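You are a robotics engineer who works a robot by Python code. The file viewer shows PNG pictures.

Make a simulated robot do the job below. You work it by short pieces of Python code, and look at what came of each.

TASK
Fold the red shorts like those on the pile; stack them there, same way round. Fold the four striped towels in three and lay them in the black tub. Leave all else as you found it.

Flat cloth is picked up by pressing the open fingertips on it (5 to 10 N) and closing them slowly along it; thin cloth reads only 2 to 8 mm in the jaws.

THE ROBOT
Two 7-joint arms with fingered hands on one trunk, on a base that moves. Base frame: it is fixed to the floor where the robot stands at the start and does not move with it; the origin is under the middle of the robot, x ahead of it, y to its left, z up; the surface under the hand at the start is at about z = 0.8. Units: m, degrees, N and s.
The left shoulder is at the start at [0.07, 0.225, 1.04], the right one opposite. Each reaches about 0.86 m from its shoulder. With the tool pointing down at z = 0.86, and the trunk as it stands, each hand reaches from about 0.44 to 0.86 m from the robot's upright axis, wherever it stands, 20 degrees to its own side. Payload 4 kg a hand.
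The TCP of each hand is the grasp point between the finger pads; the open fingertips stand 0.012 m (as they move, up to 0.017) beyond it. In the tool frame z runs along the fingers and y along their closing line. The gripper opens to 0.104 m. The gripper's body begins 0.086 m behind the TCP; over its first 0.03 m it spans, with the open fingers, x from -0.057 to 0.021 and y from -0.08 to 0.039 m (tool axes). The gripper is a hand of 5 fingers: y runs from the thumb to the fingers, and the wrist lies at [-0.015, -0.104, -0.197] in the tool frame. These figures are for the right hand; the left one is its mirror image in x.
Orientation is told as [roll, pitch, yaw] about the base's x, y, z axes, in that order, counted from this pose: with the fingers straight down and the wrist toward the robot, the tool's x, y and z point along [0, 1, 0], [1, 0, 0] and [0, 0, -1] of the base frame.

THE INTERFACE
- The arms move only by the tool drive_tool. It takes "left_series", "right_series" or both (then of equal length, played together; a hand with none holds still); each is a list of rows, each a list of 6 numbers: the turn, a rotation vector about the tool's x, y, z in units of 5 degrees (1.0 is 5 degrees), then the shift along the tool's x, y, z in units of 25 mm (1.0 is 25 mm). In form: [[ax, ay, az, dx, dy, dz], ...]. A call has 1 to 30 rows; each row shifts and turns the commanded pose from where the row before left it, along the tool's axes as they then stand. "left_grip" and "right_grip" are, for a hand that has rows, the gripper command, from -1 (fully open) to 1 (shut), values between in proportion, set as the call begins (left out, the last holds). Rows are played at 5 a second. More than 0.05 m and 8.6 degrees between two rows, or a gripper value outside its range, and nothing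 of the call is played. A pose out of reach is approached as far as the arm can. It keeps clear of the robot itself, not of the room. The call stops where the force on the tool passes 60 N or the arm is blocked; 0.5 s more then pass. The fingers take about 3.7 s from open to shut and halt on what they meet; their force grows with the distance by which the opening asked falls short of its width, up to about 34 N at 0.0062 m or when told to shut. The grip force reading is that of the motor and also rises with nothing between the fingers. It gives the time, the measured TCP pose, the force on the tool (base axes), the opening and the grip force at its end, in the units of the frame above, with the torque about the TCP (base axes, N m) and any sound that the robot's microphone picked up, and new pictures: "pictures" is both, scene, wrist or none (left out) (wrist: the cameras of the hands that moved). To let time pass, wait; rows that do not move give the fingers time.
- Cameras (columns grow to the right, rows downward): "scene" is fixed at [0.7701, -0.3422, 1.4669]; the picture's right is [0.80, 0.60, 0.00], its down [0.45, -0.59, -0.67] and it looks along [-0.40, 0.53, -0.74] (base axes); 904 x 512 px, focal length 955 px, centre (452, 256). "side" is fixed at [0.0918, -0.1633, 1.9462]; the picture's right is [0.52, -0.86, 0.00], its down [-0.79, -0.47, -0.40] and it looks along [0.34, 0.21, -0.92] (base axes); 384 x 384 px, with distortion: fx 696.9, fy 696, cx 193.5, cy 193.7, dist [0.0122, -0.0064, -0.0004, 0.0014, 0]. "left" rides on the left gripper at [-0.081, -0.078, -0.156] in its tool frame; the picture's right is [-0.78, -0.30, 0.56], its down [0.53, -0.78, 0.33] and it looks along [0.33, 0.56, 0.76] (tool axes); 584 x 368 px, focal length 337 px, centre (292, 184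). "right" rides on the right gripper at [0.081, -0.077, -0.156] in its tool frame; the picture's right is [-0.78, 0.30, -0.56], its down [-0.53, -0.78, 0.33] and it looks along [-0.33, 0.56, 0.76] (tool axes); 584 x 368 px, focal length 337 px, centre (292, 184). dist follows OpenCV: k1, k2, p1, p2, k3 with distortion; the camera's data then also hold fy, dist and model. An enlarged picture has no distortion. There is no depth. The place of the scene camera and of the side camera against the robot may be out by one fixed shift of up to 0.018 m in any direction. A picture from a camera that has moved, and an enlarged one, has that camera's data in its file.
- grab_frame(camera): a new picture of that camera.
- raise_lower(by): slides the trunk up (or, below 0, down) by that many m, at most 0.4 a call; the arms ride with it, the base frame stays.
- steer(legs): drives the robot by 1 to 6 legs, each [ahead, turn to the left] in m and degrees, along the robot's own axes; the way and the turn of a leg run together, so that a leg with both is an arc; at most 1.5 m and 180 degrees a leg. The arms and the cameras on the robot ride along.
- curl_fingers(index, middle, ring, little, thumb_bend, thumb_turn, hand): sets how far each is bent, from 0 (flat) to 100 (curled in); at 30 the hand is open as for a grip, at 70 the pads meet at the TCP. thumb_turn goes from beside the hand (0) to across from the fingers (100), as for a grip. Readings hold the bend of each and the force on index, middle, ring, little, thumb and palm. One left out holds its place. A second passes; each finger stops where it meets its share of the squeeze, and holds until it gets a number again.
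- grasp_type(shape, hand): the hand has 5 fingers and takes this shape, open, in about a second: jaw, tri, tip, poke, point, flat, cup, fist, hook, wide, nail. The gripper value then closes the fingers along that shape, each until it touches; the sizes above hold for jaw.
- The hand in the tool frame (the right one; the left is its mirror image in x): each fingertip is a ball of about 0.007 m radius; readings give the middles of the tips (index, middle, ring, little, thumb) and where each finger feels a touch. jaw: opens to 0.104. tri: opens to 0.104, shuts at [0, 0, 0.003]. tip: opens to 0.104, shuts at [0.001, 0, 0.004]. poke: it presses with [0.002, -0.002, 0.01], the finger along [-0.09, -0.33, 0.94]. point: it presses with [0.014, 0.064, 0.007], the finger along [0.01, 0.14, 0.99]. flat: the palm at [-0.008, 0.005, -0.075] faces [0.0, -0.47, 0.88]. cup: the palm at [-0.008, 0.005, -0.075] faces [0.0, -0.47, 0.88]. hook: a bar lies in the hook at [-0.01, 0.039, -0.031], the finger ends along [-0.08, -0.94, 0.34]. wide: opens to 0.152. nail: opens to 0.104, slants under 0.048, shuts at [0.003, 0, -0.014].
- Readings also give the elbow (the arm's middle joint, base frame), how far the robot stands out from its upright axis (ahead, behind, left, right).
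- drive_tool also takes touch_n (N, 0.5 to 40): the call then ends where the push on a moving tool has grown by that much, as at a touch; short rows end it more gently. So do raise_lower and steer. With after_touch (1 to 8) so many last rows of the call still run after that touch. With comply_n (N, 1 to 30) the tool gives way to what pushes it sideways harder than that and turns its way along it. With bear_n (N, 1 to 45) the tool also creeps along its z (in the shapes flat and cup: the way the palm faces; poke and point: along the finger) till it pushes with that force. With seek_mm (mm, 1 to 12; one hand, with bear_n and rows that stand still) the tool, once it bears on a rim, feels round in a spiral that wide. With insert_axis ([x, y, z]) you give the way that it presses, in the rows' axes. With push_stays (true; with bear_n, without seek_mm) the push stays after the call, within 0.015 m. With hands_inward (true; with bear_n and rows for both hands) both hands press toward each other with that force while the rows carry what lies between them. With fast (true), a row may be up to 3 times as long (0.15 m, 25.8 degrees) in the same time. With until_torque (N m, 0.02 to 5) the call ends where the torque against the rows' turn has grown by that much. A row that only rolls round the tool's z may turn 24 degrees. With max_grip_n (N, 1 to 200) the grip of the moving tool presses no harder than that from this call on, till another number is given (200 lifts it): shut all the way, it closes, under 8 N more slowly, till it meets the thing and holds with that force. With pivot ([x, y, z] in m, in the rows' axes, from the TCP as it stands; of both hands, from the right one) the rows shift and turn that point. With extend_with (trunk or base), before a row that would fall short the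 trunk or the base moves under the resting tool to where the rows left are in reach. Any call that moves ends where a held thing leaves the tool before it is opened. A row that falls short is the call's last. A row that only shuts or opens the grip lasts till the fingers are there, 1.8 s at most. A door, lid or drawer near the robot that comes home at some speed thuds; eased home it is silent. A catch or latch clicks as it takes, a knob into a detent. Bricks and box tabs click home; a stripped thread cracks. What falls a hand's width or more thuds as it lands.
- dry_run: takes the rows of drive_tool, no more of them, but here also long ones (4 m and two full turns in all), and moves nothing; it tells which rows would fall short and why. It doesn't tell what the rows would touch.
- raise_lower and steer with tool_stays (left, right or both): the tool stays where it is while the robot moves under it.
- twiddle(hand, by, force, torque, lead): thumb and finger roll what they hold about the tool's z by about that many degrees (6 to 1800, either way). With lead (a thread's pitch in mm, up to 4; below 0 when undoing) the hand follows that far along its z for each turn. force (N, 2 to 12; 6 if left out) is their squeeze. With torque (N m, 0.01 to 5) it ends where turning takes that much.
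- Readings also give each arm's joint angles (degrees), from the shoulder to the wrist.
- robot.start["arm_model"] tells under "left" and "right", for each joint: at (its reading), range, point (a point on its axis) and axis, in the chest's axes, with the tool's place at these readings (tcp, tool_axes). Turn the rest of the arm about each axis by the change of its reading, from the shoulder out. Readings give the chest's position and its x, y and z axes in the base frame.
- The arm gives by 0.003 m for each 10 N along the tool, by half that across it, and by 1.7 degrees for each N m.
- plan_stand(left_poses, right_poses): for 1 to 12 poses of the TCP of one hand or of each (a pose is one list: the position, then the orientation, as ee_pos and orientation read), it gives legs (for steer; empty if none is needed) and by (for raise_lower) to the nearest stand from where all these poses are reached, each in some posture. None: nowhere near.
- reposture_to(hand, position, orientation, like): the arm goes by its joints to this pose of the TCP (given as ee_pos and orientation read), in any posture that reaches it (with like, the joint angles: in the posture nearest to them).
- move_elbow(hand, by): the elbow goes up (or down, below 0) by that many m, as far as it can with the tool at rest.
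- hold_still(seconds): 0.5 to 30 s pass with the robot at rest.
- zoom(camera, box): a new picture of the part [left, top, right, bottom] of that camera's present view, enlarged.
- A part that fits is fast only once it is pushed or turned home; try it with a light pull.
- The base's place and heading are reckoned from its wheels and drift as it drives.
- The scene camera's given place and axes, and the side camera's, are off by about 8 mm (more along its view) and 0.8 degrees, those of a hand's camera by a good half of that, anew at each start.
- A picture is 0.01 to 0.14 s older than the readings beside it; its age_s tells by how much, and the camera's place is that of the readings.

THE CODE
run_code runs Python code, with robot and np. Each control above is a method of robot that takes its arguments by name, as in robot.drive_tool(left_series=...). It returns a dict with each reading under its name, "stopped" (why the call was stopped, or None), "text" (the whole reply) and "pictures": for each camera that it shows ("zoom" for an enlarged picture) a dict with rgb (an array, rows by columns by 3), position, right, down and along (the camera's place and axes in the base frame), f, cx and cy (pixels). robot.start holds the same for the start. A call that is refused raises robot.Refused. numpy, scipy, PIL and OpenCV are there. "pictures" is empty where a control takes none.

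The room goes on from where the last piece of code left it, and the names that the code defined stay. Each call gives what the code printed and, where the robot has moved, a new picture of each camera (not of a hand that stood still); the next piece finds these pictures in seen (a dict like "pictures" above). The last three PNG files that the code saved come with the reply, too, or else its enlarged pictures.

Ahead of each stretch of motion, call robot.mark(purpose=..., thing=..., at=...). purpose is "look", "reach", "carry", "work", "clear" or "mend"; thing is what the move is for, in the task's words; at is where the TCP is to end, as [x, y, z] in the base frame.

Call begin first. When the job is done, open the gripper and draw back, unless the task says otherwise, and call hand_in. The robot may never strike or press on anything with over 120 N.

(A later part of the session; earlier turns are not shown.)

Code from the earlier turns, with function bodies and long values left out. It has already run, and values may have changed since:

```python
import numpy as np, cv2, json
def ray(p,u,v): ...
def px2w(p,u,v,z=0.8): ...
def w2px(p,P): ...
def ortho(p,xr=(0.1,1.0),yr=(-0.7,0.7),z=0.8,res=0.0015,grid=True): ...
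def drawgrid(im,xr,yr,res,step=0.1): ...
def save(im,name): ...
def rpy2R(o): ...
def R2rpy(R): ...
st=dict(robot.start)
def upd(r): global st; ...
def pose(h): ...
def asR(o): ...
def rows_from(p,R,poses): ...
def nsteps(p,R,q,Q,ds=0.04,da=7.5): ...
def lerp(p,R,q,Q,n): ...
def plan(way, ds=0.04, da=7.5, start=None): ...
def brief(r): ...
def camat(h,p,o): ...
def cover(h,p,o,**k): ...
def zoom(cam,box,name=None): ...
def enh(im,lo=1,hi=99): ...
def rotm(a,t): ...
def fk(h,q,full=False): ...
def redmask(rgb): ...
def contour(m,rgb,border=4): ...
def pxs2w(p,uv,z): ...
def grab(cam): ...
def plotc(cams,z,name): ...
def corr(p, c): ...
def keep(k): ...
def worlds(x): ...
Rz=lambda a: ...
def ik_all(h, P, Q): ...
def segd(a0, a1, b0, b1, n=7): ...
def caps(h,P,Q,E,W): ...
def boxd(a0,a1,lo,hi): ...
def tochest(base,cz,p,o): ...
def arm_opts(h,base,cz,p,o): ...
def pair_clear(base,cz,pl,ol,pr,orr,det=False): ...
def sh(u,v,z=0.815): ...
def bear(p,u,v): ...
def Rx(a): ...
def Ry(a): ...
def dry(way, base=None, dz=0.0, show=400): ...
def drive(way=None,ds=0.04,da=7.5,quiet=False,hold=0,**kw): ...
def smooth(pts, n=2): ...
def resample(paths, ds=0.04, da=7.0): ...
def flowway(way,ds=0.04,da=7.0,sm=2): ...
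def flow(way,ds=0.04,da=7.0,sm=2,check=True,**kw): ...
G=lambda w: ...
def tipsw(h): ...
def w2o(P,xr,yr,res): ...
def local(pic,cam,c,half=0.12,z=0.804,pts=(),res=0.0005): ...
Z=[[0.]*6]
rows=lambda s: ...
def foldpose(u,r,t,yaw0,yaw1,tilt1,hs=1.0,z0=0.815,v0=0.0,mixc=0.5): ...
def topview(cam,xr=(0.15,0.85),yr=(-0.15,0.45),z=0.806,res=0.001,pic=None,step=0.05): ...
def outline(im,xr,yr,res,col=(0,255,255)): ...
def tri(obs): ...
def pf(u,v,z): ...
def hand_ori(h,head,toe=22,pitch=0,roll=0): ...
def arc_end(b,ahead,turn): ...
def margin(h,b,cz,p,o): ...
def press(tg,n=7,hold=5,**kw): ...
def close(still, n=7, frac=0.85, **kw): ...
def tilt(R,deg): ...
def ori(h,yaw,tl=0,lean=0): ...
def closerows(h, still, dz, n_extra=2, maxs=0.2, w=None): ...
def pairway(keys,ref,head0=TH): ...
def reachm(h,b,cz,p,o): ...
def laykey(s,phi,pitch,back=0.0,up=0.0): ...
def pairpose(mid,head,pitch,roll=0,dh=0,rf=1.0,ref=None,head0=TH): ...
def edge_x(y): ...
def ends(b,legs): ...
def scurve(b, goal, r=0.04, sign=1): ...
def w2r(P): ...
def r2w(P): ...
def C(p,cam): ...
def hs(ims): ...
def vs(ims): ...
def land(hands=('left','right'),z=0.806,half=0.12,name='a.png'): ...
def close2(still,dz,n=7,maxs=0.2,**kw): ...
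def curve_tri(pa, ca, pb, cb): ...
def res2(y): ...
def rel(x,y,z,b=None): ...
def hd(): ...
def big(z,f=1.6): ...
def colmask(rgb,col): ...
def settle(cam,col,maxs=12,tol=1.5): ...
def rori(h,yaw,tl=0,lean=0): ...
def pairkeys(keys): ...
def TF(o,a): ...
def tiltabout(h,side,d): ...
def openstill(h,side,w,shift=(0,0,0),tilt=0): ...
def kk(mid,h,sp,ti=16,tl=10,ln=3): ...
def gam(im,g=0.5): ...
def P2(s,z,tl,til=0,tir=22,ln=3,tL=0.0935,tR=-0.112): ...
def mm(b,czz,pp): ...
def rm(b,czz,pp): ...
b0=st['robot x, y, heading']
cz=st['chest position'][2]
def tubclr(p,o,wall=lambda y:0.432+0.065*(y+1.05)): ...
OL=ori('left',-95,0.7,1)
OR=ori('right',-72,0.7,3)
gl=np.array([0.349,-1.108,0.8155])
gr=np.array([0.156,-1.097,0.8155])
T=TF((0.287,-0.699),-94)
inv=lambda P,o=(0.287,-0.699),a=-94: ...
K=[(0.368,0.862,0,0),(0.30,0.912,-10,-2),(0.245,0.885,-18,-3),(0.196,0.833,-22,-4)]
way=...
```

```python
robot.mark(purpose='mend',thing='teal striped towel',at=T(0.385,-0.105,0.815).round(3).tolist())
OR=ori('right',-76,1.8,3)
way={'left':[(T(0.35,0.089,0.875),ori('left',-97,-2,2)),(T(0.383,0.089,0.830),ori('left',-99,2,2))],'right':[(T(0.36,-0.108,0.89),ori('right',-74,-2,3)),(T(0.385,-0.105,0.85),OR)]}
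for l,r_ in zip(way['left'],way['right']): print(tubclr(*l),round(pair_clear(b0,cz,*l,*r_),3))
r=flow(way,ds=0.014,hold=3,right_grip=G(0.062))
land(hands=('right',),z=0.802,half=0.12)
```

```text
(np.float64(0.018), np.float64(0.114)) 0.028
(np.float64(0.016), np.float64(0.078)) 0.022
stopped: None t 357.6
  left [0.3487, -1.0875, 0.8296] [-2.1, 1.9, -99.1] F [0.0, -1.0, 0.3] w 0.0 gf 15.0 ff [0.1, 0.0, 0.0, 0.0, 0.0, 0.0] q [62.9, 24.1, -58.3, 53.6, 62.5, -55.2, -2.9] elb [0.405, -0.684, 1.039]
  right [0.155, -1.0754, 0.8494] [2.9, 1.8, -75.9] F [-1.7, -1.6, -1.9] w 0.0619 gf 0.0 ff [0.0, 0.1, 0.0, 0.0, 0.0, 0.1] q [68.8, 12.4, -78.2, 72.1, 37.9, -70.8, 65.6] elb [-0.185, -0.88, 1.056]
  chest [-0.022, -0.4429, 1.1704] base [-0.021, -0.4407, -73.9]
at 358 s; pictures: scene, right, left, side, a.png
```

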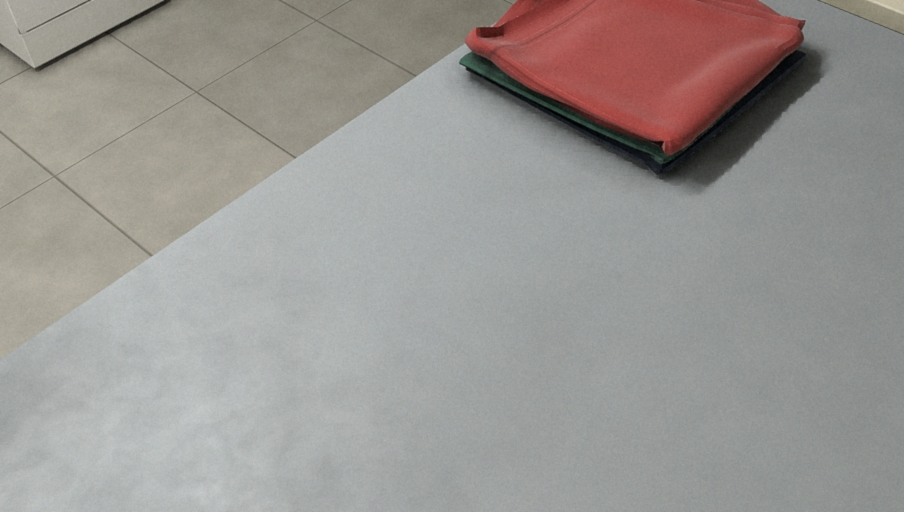

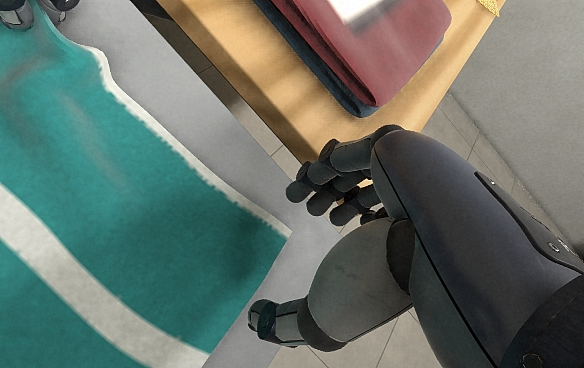

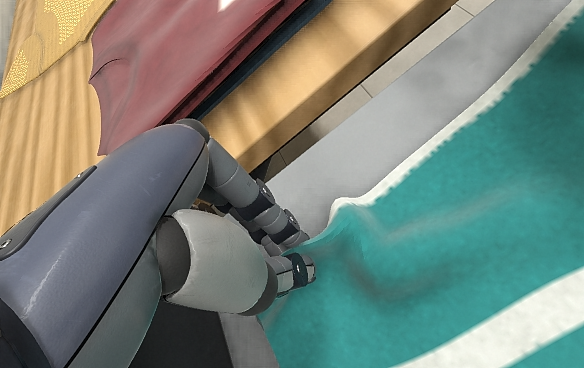

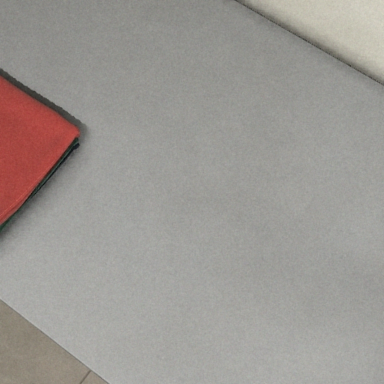

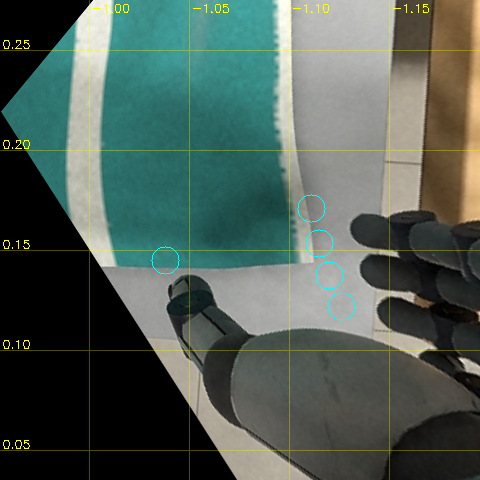

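```python
pl,Rl=pose('left')
for yw in (-76,-70,-66):
    for ltl in (2,-12,-20):
        for lyw in (-99,-104):
            o=ori('left',lyw,ltl,2)
            print(yw,ltl,lyw,round(pair_clear(b0,cz,pl,o,np.array([0.177,-1.084,0.813]),ori('right',yw,1.8,3)),3),round(pair_clear(b0,cz,pl,o,np.array([0.168,-1.055,0.813]),ori('right',yw,8,3)),3),tubclr(pl,o))
```

```text
-76 2 -99 -0.002 0.004 (np.float64(0.016), np.float64(0.078))
-76 2 -104 0.005 0.01 (np.float64(0.014), np.float64(0.075))
-76 -12 -99 0.008 0.009 (np.float64(0.013), np.float64(0.049))
-76 -12 -104 0.019 0.02 (np.float64(0.01), np.float64(0.044))
-76 -20 -99 0.022 0.023 (np.float64(0.012), np.float64(0.03))
-76 -20 -104 0.034 0.035 (np.float64(0.006), np.float64(0.023))
-70 2 -99 0.008 0.013 (np.float64(0.016), np.float64(0.078))
-70 2 -104 0.015 0.018 (np.float64(0.014), np.float64(0.075))
-70 -12 -99 0.015 0.016 (np.float64(0.013), np.float64(0.049))
-70 -12 -104 0.026 0.027 (np.float64(0.01), np.float64(0.044))
-70 -20 -99 0.027 0.027 (np.float64(0.012), np.float64(0.03))
-70 -20 -104 0.04 0.039 (np.float64(0.006), np.float64(0.023))
-66 2 -99 0.015 0.019 (np.float64(0.016), np.float64(0.078))
-66 2 -104 0.021 0.025 (np.float64(0.014), np.float64(0.075))
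-66 -12 -99 0.02 0.021 (np.float64(0.013), np.float64(0.049))
-66 -12 -104 0.032 0.032 (np.float64(0.01), np.float64(0.044))
-66 -20 -99 0.032 0.031 (np.float64(0.012), np.float64(0.03))
-66 -20 -104 0.044 0.043 (np.float64(0.006), np.float64(0.023))
at 358 s; pictures: none, as the robot has not moved
```

```python
OR=ori('right',-70,2.1,3); gr=np.array([0.177,-1.084,0.8155])
r=drive({'left':[(pl,ori('left',-99,-5,2))],'right':[(gr+[0,0,0.012],OR)]},ds=0.014,quiet=True)
r=drive({'right':[(gr+[0,0,0.004],OR)]},ds=0.014,quiet=True)
r=press({'right':(gr,OR)},n=8)
print(tipsw('right').round(4))
```

```text
stopped: None t 360.7
  left [0.3478, -1.0861, 0.831] [-2.0, -4.9, -99.1] F [0.2, -2.0, 1.2] w 0.0 gf 15.4 ff [0.0, 0.0, 0.1, 0.0, 0.0, 0.1] q [58.8, 27.9, -56.7, 60.8, 60.5, -48.7, -0.6] elb [0.42, -0.662, 1.025]
  right [0.1773, -1.0847, 0.8125] [3.2, 1.7, -69.9] F [-2.3, -0.3, 8.4] w 0.0621 gf 0.0 ff [0.0, 6.9, 0.0, 0.1, 0.0, 0.1] q [66.5, 7.7, -78.7, 61.5, 38.7, -61.4, 57.3] elb [-0.16, -0.87, 1.043]
  chest [-0.0225, -0.4415, 1.1704] base [-0.021, -0.4407, -73.9]
[[ 0.197 -1.118  0.808]
 [ 0.18  -1.123  0.807]
 [ 0.164 -1.131  0.81 ]
 [ 0.15  -1.138  0.821]
 [ 0.164 -1.048  0.811]]
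at 361 s; pictures: scene, right, left, side
```

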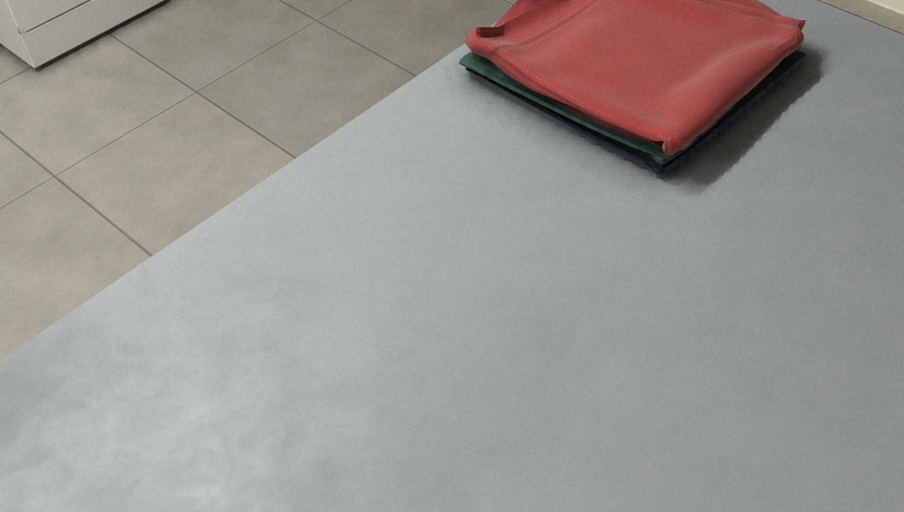

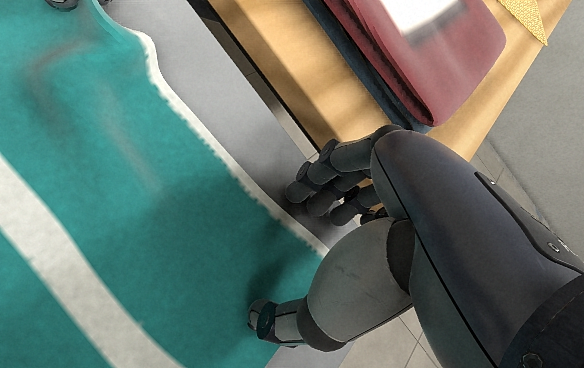

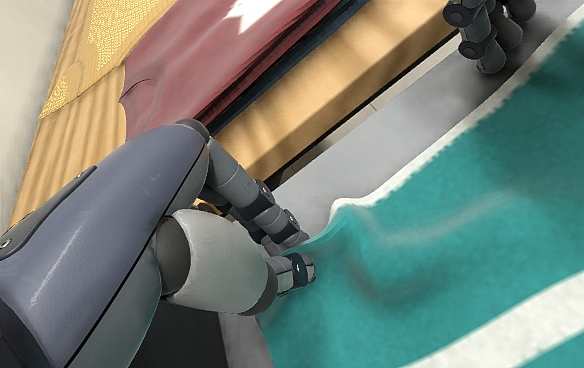

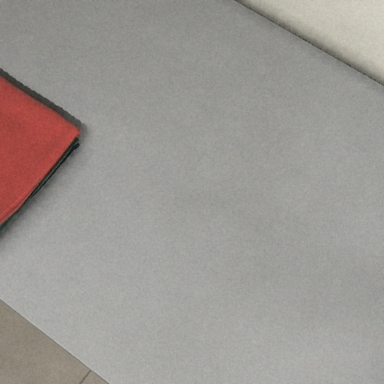

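```python
r=close2({'right':'thumb'},0.0021,n=8,max_grip_n=15)
save(hs([big(zoom('left',[380,0,584,130]),1.3),big(zoom('right',[124,150,384,360]),1.3)]),'a.png')
```

```text
stopped: None t 363.8
  left [0.3481, -1.0862, 0.8309] [-2.1, -4.9, -99.1] F [0.2, -1.6, 1.1] w 0.0 gf 15.3 ff [0.0, 0.0, 0.1, 0.1, 0.0, 0.0] q [58.8, 27.9, -56.7, 60.9, 60.5, -48.7, -0.6] elb [0.42, -0.662, 1.025]
  right [0.1688, -1.0585, 0.8123] [3.5, 6.1, -69.6] F [1.5, -1.5, 6.8] w 0.0011 gf 0.0 ff [0.7, 2.7, 0.0, 0.0, 0.0, 0.0] q [65.8, 9.6, -77.7, 66.5, 41.7, -66.3, 57.1] elb [-0.171, -0.871, 1.04]
  chest [-0.0221, -0.4418, 1.1704] base [-0.021, -0.4407, -73.9]
at 364 s; pictures: scene, right, side, a.png
```

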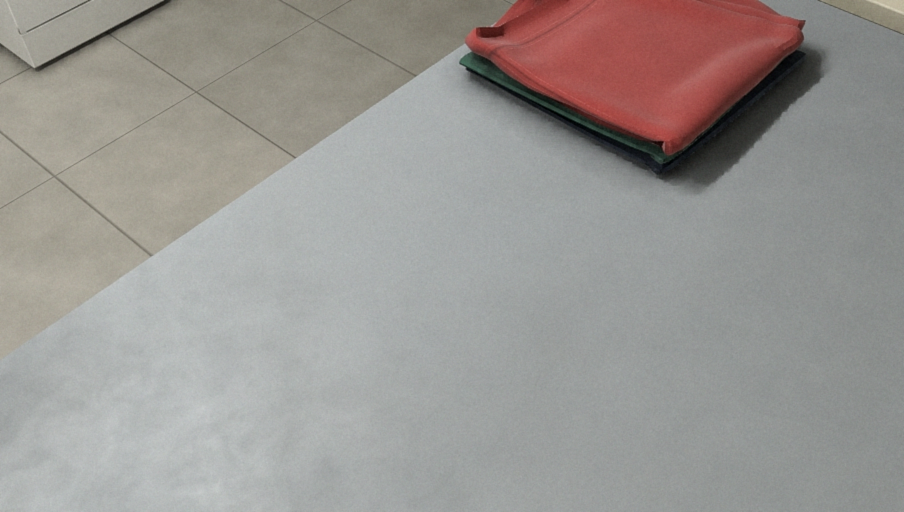

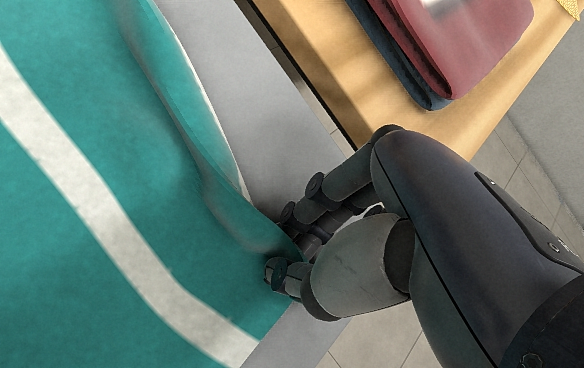

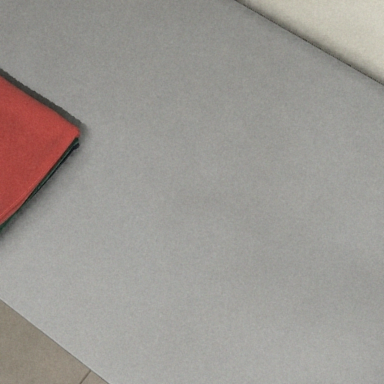

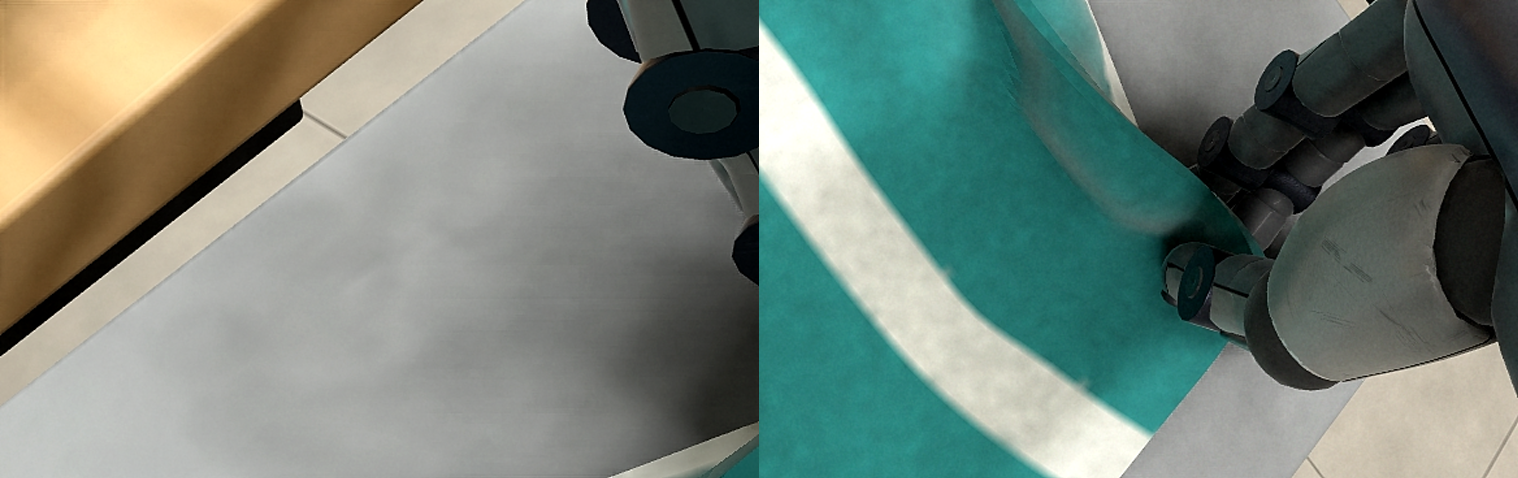

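```python
r=upd(robot.drive_tool(right_series=Z*3,right_grip=1)); print(st['right_width'],st['right_finger_force'])
def close2(still,dz,n=7,maxs=0.2,extra=5,**kw):
    rs={h:rows_from(*pose(h),closerows(h,s,dz[h] if isinstance(dz,dict) else dz,maxs=maxs)) for h,s in still.items()}; m=max(len(v) for v in rs.values())+extra
    a={}
    for h,v in rs.items(): a[h+'_series']=v+Z*(m-len(v)); a[h+'_grip']=1
    r=upd(robot.drive_tool(**a,bear_n=n,**kw)); brief(r)
    if 'short' in r['text']: print([l for l in r['text'].split('\n') if 'short' in l])
    return r
robot.mark(purpose='work',thing='teal striped towel',at=T(0.195,0,0.832).round(3).tolist())
way={'left':[(T(0.362,0.089,0.865),ori('left',-96,-6,0)),(T(0.30,0.090,0.908),ori('left',-94,-12,-2))],'right':[(T(0.355,-0.102,0.858),ori('right',-72,-2,3)),(T(0.30,-0.106,0.902),ori('right',-73,-12,3))]}
r=flow(way,ds=0.02,hold=1)
```

```text
0.0 14.9
stopped: None t 366.9
  left [0.3547, -1.0053, 0.907] [2.0, -12.2, -93.8] F [-1.7, 0.3, 0.9] w 0.0 gf 14.9 ff [0.0, 0.0, 0.0, 0.0, 0.1, 0.0] q [53.2, 46.5, -54.5, 97.6, 44.6, -54.8, 26.4] elb [0.487, -0.576, 1.035]
  right [0.161, -0.9909, 0.8975] [2.9, -11.7, -73.0] F [3.3, -2.0, -1.3] w 0.0 gf 14.4 ff [0.0, 0.0, 0.1, 0.1, 0.0, 0.0] q [66.5, 17.2, -80.6, 100.7, 20.9, -83.8, 80.2] elb [-0.214, -0.877, 1.044]
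  chest [-0.0217, -0.4432, 1.1688] base [-0.021, -0.4407, -73.9]
at 367 s; pictures: scene, right, left, side
```

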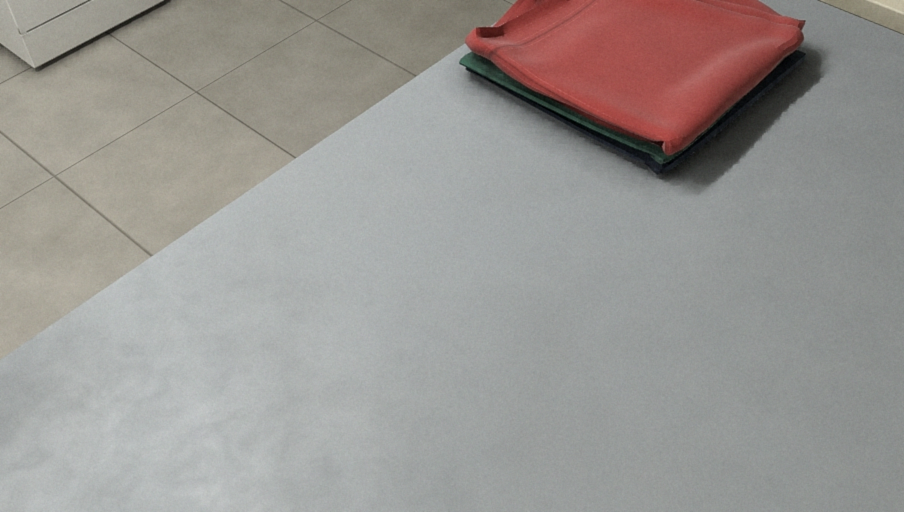

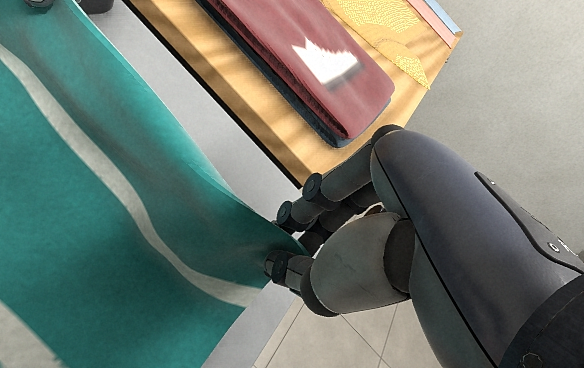

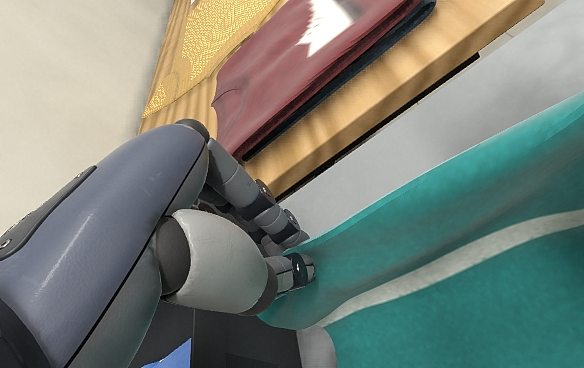

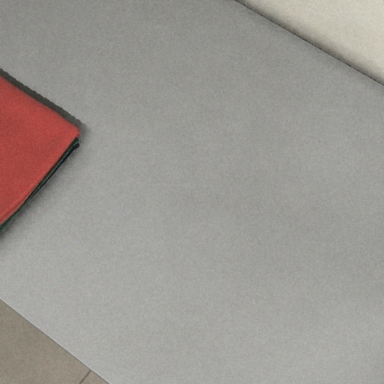

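```python
R_=grab('right'); print([inv(px2w(C(R_,'right'),u,v,0.803)) for u,v in ((190,366),(225,335),(245,312),(10,350),(20,366))])
way={'left':[(T(0.245,0.091,0.884),ori('left',-93,-18,-3)),(T(0.196,0.091,0.834),ori('left',-93,-22,-4))],'right':[(T(0.253,-0.106,0.882),ori('right',-73,-18,3)),(T(0.204,-0.106,0.834),ori('right',-73,-22,3))]}
r=flow(way,ds=0.018,hold=1)
save(hs([topview('left',(0.05,0.5),(-1.1,-0.65),z=0.808),topview('right',(0.05,0.5),(-1.1,-0.65),z=0.808)]),'a.png')
```

```text
[array([ 0.251, -0.123,  0.803]), array([ 0.282, -0.129,  0.803]), array([ 0.305, -0.13 ,  0.803]), array([ 0.195, -0.044,  0.803]), array([ 0.194, -0.054,  0.803])]
stopped: None t 369.4
  left [0.3633, -0.9005, 0.8348] [3.7, -21.8, -93.2] F [-5.1, 0.3, 0.5] w 0.0 gf 14.5 ff [0.0, 0.1, 0.0, 0.0, 0.0, 0.0] q [24.4, 61.0, -47.3, 115.5, 15.3, -37.7, 47.8] elb [0.507, -0.452, 1.017]
  right [0.167, -0.895, 0.8342] [3.2, -21.9, -73.4] F [6.1, -1.6, 0.4] w 0.0 gf 14.3 ff [0.0, 0.0, 0.0, 0.0, 0.0, 0.0] q [56.4, 13.0, -94.2, 109.3, -3.7, -93.4, 95.2] elb [-0.198, -0.847, 0.987]
  chest [-0.0218, -0.4428, 1.1688] base [-0.021, -0.4407, -73.9]
at 369 s; pictures: scene, right, left, side, a.png
```

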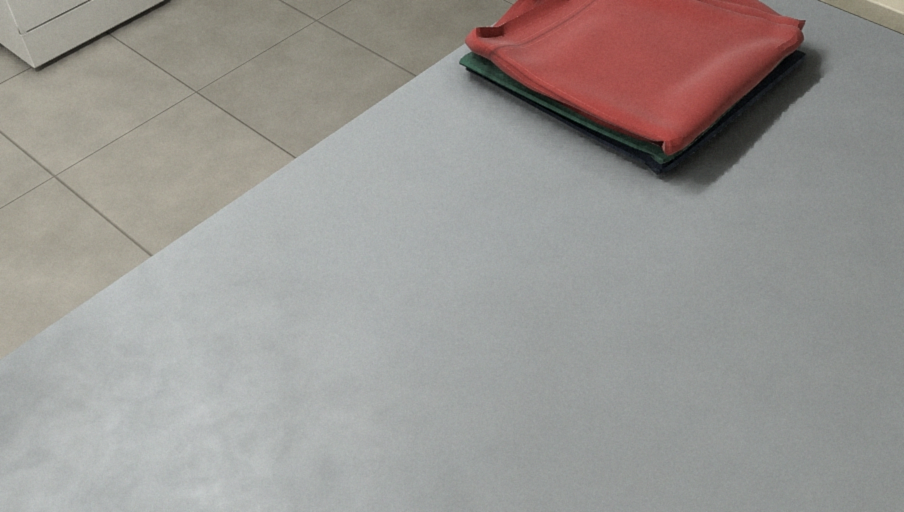

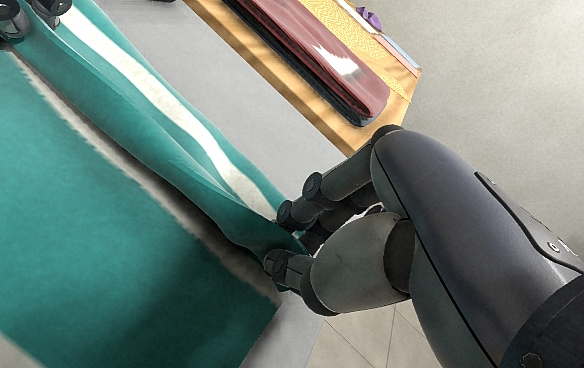

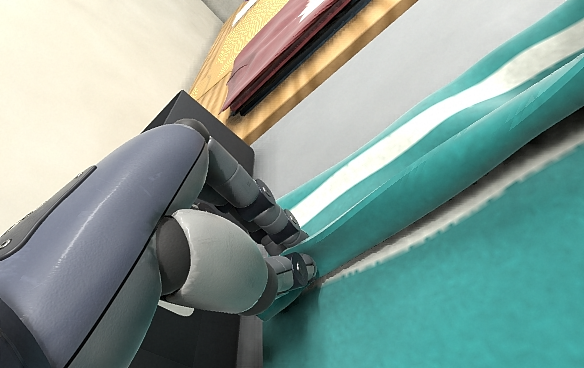

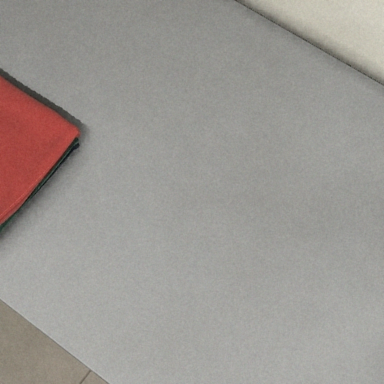

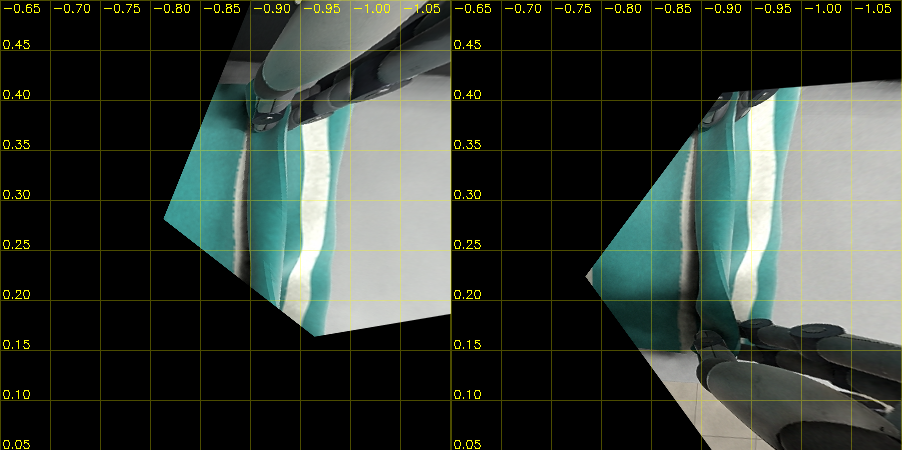

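```python
robot.mark(purpose='clear',thing='teal striped towel',at=T(0.13,0,0.86).round(3).tolist())
o={'left':openstill('left','fingers',0.046,(-0.003,0,-0.007),17),'right':openstill('right','fingers',0.046,(0.003,0,-0.007),17)}
print(tubclr(*o['left']),pair_clear(b0,cz,*o['left'],*o['right']))
r=drive({h:[o[h]] for h in o},ds=0.003,hold=1,left_grip=G(0.046),right_grip=G(0.046))
print([inv(t) for t in tipsw('left')],[inv(t) for t in tipsw('right')])
```

```text
(np.float64(0.025), np.float64(0.083)) 0.012371487181538673
stopped: None t 371.7
  left [0.3631, -0.8782, 0.8274] [3.7, -4.8, -91.9] F [0.0, -0.7, -0.6] w 0.0464 gf 0.1 ff [0.0, 0.0, 0.0, 0.0, 0.0, 0.1] q [35.7, 60.0, -52.9, 114.9, 36.3, -55.0, 36.5] elb [0.512, -0.482, 1.031]
  right [0.1622, -0.8744, 0.8265] [2.5, -5.1, -72.1] F [-0.2, -1.7, -2.2] w 0.0462 gf 0.1 ff [0.0, 0.0, 0.0, 0.1, 0.0, 0.0] q [56.2, 12.8, -85.8, 108.5, 15.3, -93.1, 87.6] elb [-0.196, -0.848, 0.989]
  chest [-0.0218, -0.4426, 1.1688] base [-0.021, -0.4407, -73.9]
[array([0.204, 0.084, 0.825]), array([0.204, 0.101, 0.826]), array([0.203, 0.117, 0.831]), array([0.203, 0.132, 0.845]), array([0.143, 0.088, 0.822])] [array([ 0.21 , -0.095,  0.825]), array([ 0.216, -0.112,  0.825]), array([ 0.223, -0.127,  0.828]), array([ 0.229, -0.14 ,  0.839]), array([ 0.155, -0.123,  0.821])]
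at 372 s; pictures: scene, right, left, side
```

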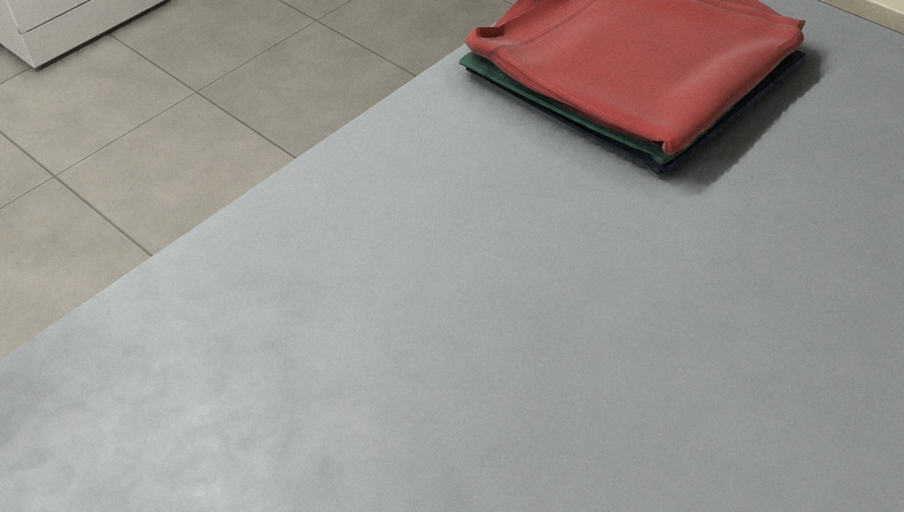

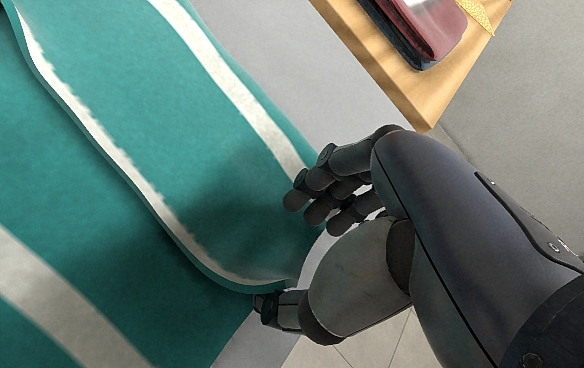

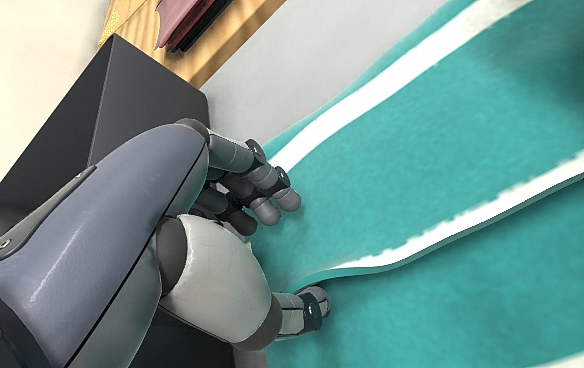

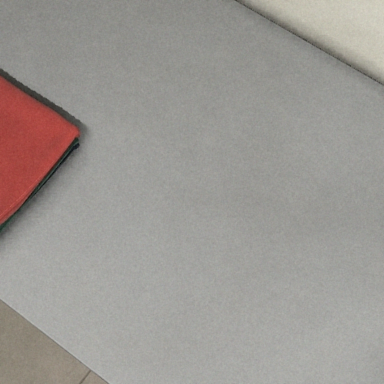

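```python
OL=ori('left',-95,-2.3,1); OR=ori('right',-72,-2.3,3)
for czz in (1.168,1.22,1.27):
    print(czz,[round(margin(h,b0,czz,T(0.025,t,0.813),O),3) for h,t,O in (('left',0.09,OL),('right',-0.105,OR))], round(pair_clear(b0,czz,T(0.025,0.09,0.813),OL,T(0.025,-0.105,0.813),OR),3),
      [round(reachm(h,b0,czz,T(0.27,t,0.816),ori(h,y,12,3)),3) for h,t,y in (('left',0.09,-96),('right',-0.105,-70))])
way={'left':[(T(0.135,0.089,0.829),o['left'][1]),(T(0.10,0.089,0.86),OL),(T(0.03,0.09,0.86),OL),(T(0.025,0.09,0.813),OL)],'right':[(T(0.145,-0.108,0.829),o['right'][1]),(T(0.105,-0.106,0.86),OR),(T(0.03,-0.105,0.86),OR),(T(0.025,-0.105,0.813),OR)]}
print(dry(flowway(way)))
```

```text
1.168 [0.044, 0.027] 0.025 [np.float64(0.115), np.float64(0.137)]
1.22 [0.066, 0.044] 0.025 [np.float64(0.099), np.float64(0.12)]
1.27 [0.09, 0.039] 0.025 [np.float64(0.079), np.float64(0.1)]
every row is in reach
at 372 s; pictures: scene, side
```

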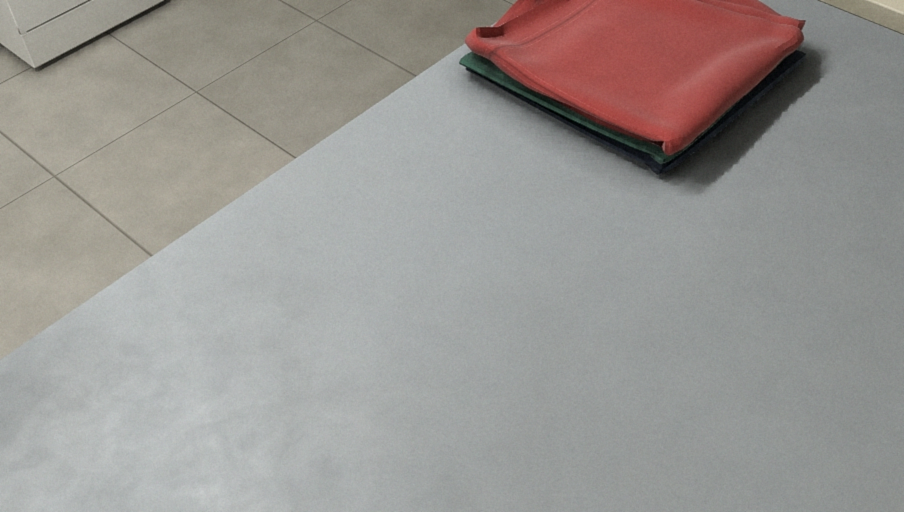

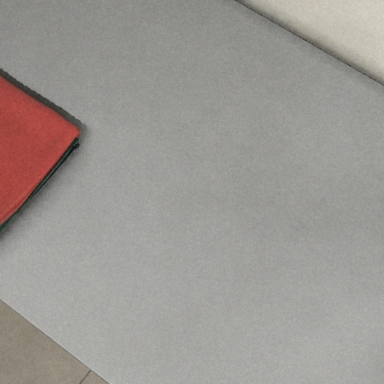

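```python
robot.mark(purpose='reach',thing='teal striped towel',at=T(0.025,0,0.814).round(3).tolist())
way={'left':[(T(0.13,0.089,0.829),o['left'][1]),(T(0.09,0.089,0.86),OL),(T(0.025,0.09,0.855),OL)],'right':[(T(0.14,-0.108,0.829),o['right'][1]),(T(0.095,-0.106,0.86),OR),(T(0.025,-0.105,0.855),OR)]}
r=flow(way,ds=0.02,hold=1,left_grip=G(0.06),right_grip=G(0.06))
land(z=0.802,half=0.1)
save(hs([topview('left',(0.05,0.5),(-1.05,-0.6),z=0.805),topview('right',(0.05,0.5),(-1.05,-0.6),z=0.805)]),'b.png')
```

```text
stopped: None t 374.8
  left [0.3759, -0.7311, 0.8537] [-1.0, -2.4, -94.9] F [0.5, 0.2, 0.4] w 0.0587 gf 0.1 ff [0.1, 0.1, 0.0, 0.0, 0.0, 0.0] q [23.4, 92.4, -53.7, 134.5, 40.6, -34.0, 45.9] elb [0.535, -0.369, 1.173]
  right [0.1803, -0.7167, 0.8544] [3.1, -2.5, -72.3] F [-0.4, 0.1, -2.2] w 0.0593 gf 0.1 ff [0.0, 0.0, 0.1, 0.0, 0.1, 0.0] q [55.8, -3.7, -94.8, 117.8, 18.0, -115.1, 104.4] elb [-0.106, -0.82, 0.984]
  chest [-0.0217, -0.4424, 1.1702] base [-0.021, -0.4407, -73.9]
at 375 s; pictures: scene, right, left, side, a.png, b.png
```

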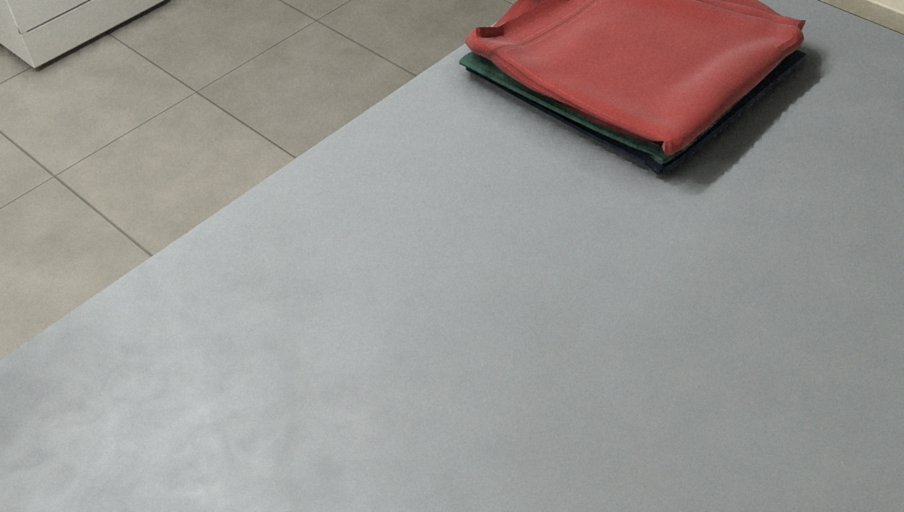

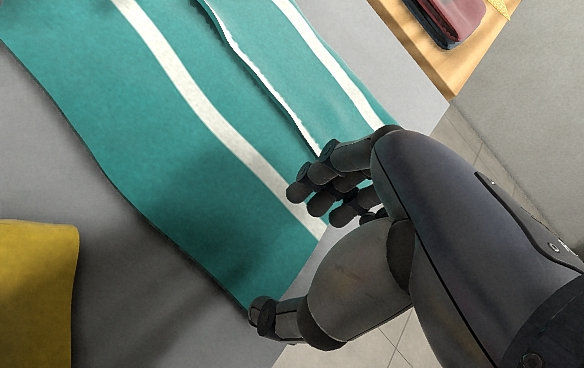

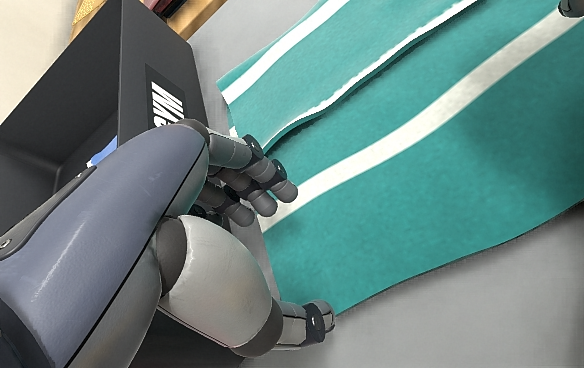

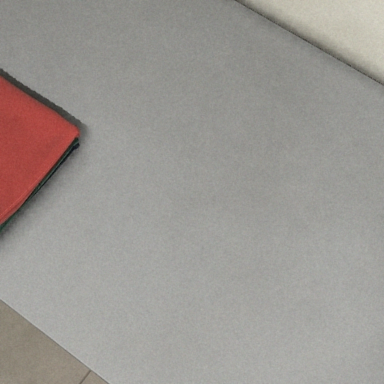

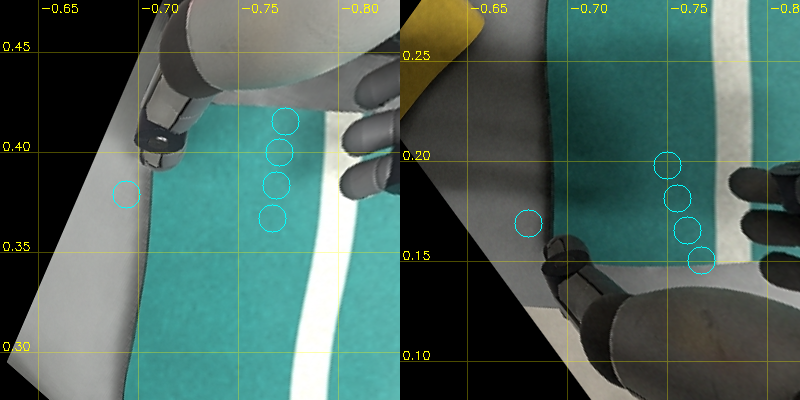

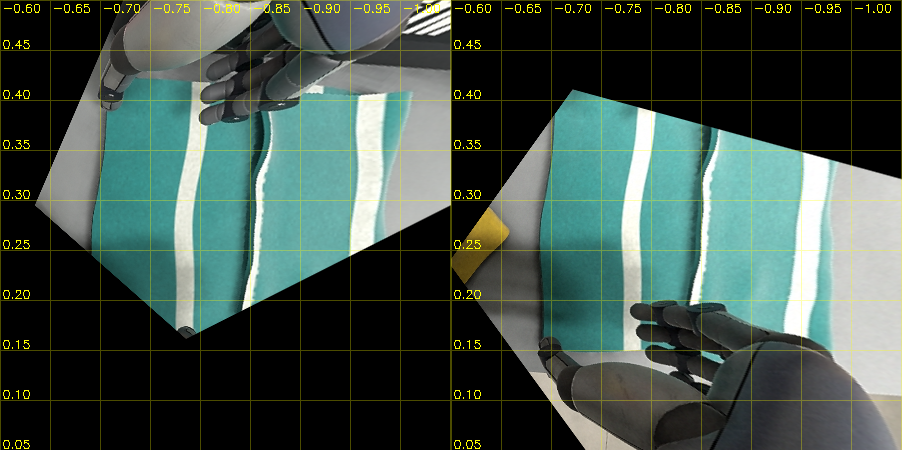

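```python
OL=ori('left',-95,-2.7,1); OR=ori('right',-73,-2.7,3)
gl=np.array([0.376,-0.7295,0.8155]); gr=np.array([0.175,-0.7145,0.8155])
r=drive({'left':[(gl+[0,0,0.006],OL)],'right':[(gr+[0,0,0.006],OR)]},ds=0.018,quiet=True)
r=press({'left':(gl,OL),'right':(gr,OR)},n=8)
print(tipsw('left').round(4),'\n',tipsw('right').round(4))
```

```text
stopped: None t 377.5
  left [0.3755, -0.7293, 0.8131] [-1.0, -2.9, -94.9] F [2.0, 1.5, 7.8] w 0.0591 gf 0.0 ff [0.0, 0.0, 0.0, 0.1, 6.0, 0.0] q [19.9, 88.4, -57.1, 130.6, 29.7, -31.1, 51.2] elb [0.536, -0.376, 1.149]
  right [0.1754, -0.7147, 0.8129] [3.0, -2.8, -72.9] F [-0.3, -2.3, 9.3] w 0.06 gf 0.1 ff [0.0, 0.1, 0.1, 0.0, 8.0, 0.0] q [48.7, -1.4, -96.9, 114.8, 9.3, -111.7, 101.7] elb [-0.125, -0.8, 0.951]
  chest [-0.0227, -0.4417, 1.1703] base [-0.021, -0.4407, -73.9]
[[ 0.367 -0.765  0.811]
 [ 0.383 -0.767  0.812]
 [ 0.4   -0.769  0.813]
 [ 0.415 -0.771  0.827]
 [ 0.379 -0.692  0.809]] 
 [[ 0.193 -0.748  0.811]
 [ 0.176 -0.753  0.81 ]
 [ 0.16  -0.758  0.813]
 [ 0.145 -0.765  0.825]
 [ 0.164 -0.679  0.807]]
at 377 s; pictures: scene, right, left, side
```

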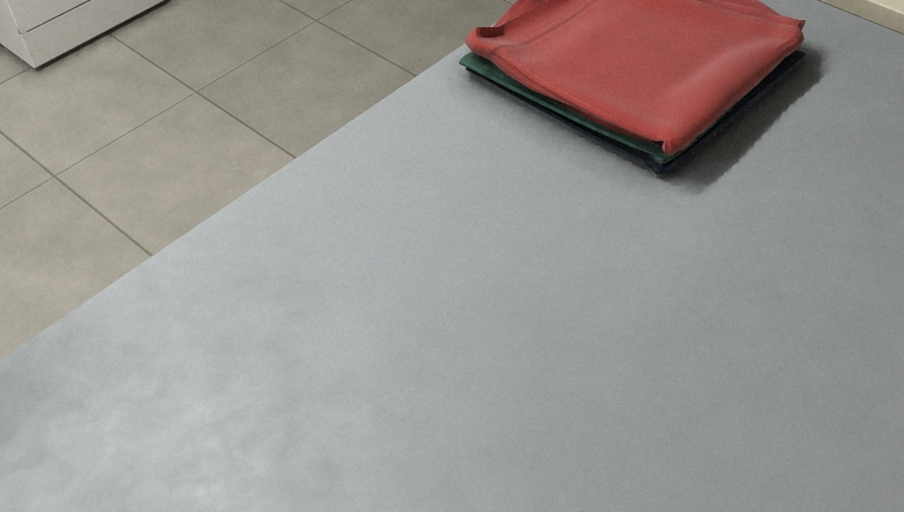

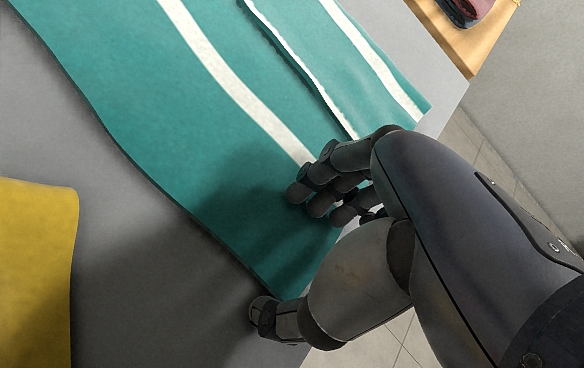

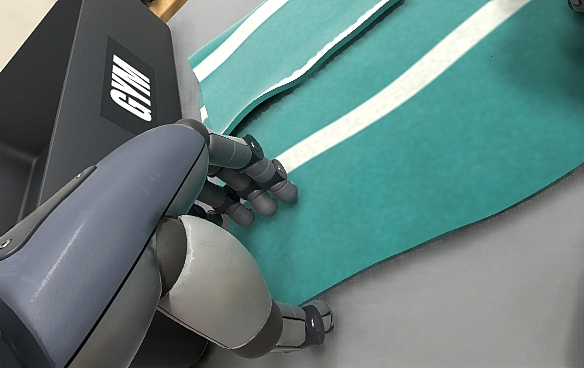

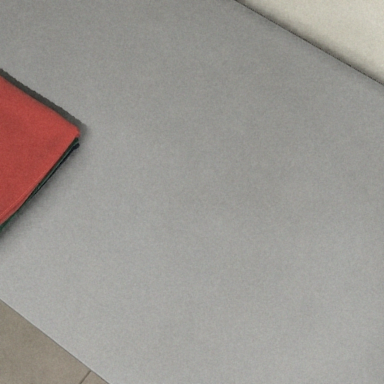

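```python
r=press({h:tiltabout(h,'thumb',0.8) for h in ('left','right')},n=8,hold=1)
r=close2({'left':'fingers','right':'fingers'},0.0018,n=8,max_grip_n=15)
save(hs([big(zoom('left',[200,150,460,360]),1.3),big(zoom('right',[124,150,384,360]),1.3)]),'a.png')
```

```text
stopped: None t 378.4
  left [0.3757, -0.7298, 0.8133] [-0.9, -2.1, -95.1] F [2.0, 1.5, 7.3] w 0.0612 gf 0.0 ff [0.0, 0.1, 0.0, 0.0, 3.6, 0.0] q [20.4, 88.0, -56.9, 130.5, 31.8, -32.2, 49.2] elb [0.536, -0.377, 1.148]
  right [0.1753, -0.7149, 0.8128] [3.0, -2.2, -72.9] F [1.0, -2.6, 7.0] w 0.0616 gf 0.1 ff [0.0, 0.0, 0.0, 0.0, 5.5, 0.0] q [48.6, -1.3, -96.4, 114.8, 9.9, -111.5, 101.5] elb [-0.126, -0.8, 0.951]
  chest [-0.0226, -0.4418, 1.1703] base [-0.021, -0.4407, -73.9]
stopped: None t 381.9
  left [0.3715, -0.7569, 0.8147] [-1.2, -5.9, -95.2] F [-1.2, 0.3, 7.1] w 0.0 gf 14.6 ff [0.0, 0.1, 0.0, 0.1, 0.0, 0.0] q [20.8, 84.1, -55.6, 128.1, 29.3, -31.5, 49.9] elb [0.535, -0.386, 1.128]
  right [0.1844, -0.7403, 0.8136] [3.4, -6.0, -73.0] F [1.0, -0.3, 7.0] w 0.0 gf 15.8 ff [0.1, 0.1, 0.0, 0.0, 5.1, 0.0] q [50.1, -0.4, -96.7, 112.7, 7.1, -108.7, 100.6] elb [-0.129, -0.807, 0.957]
  chest [-0.0229, -0.4414, 1.1703] base [-0.021, -0.4407, -73.9]
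at 382 s; pictures: scene, right, left, side, a.png
```

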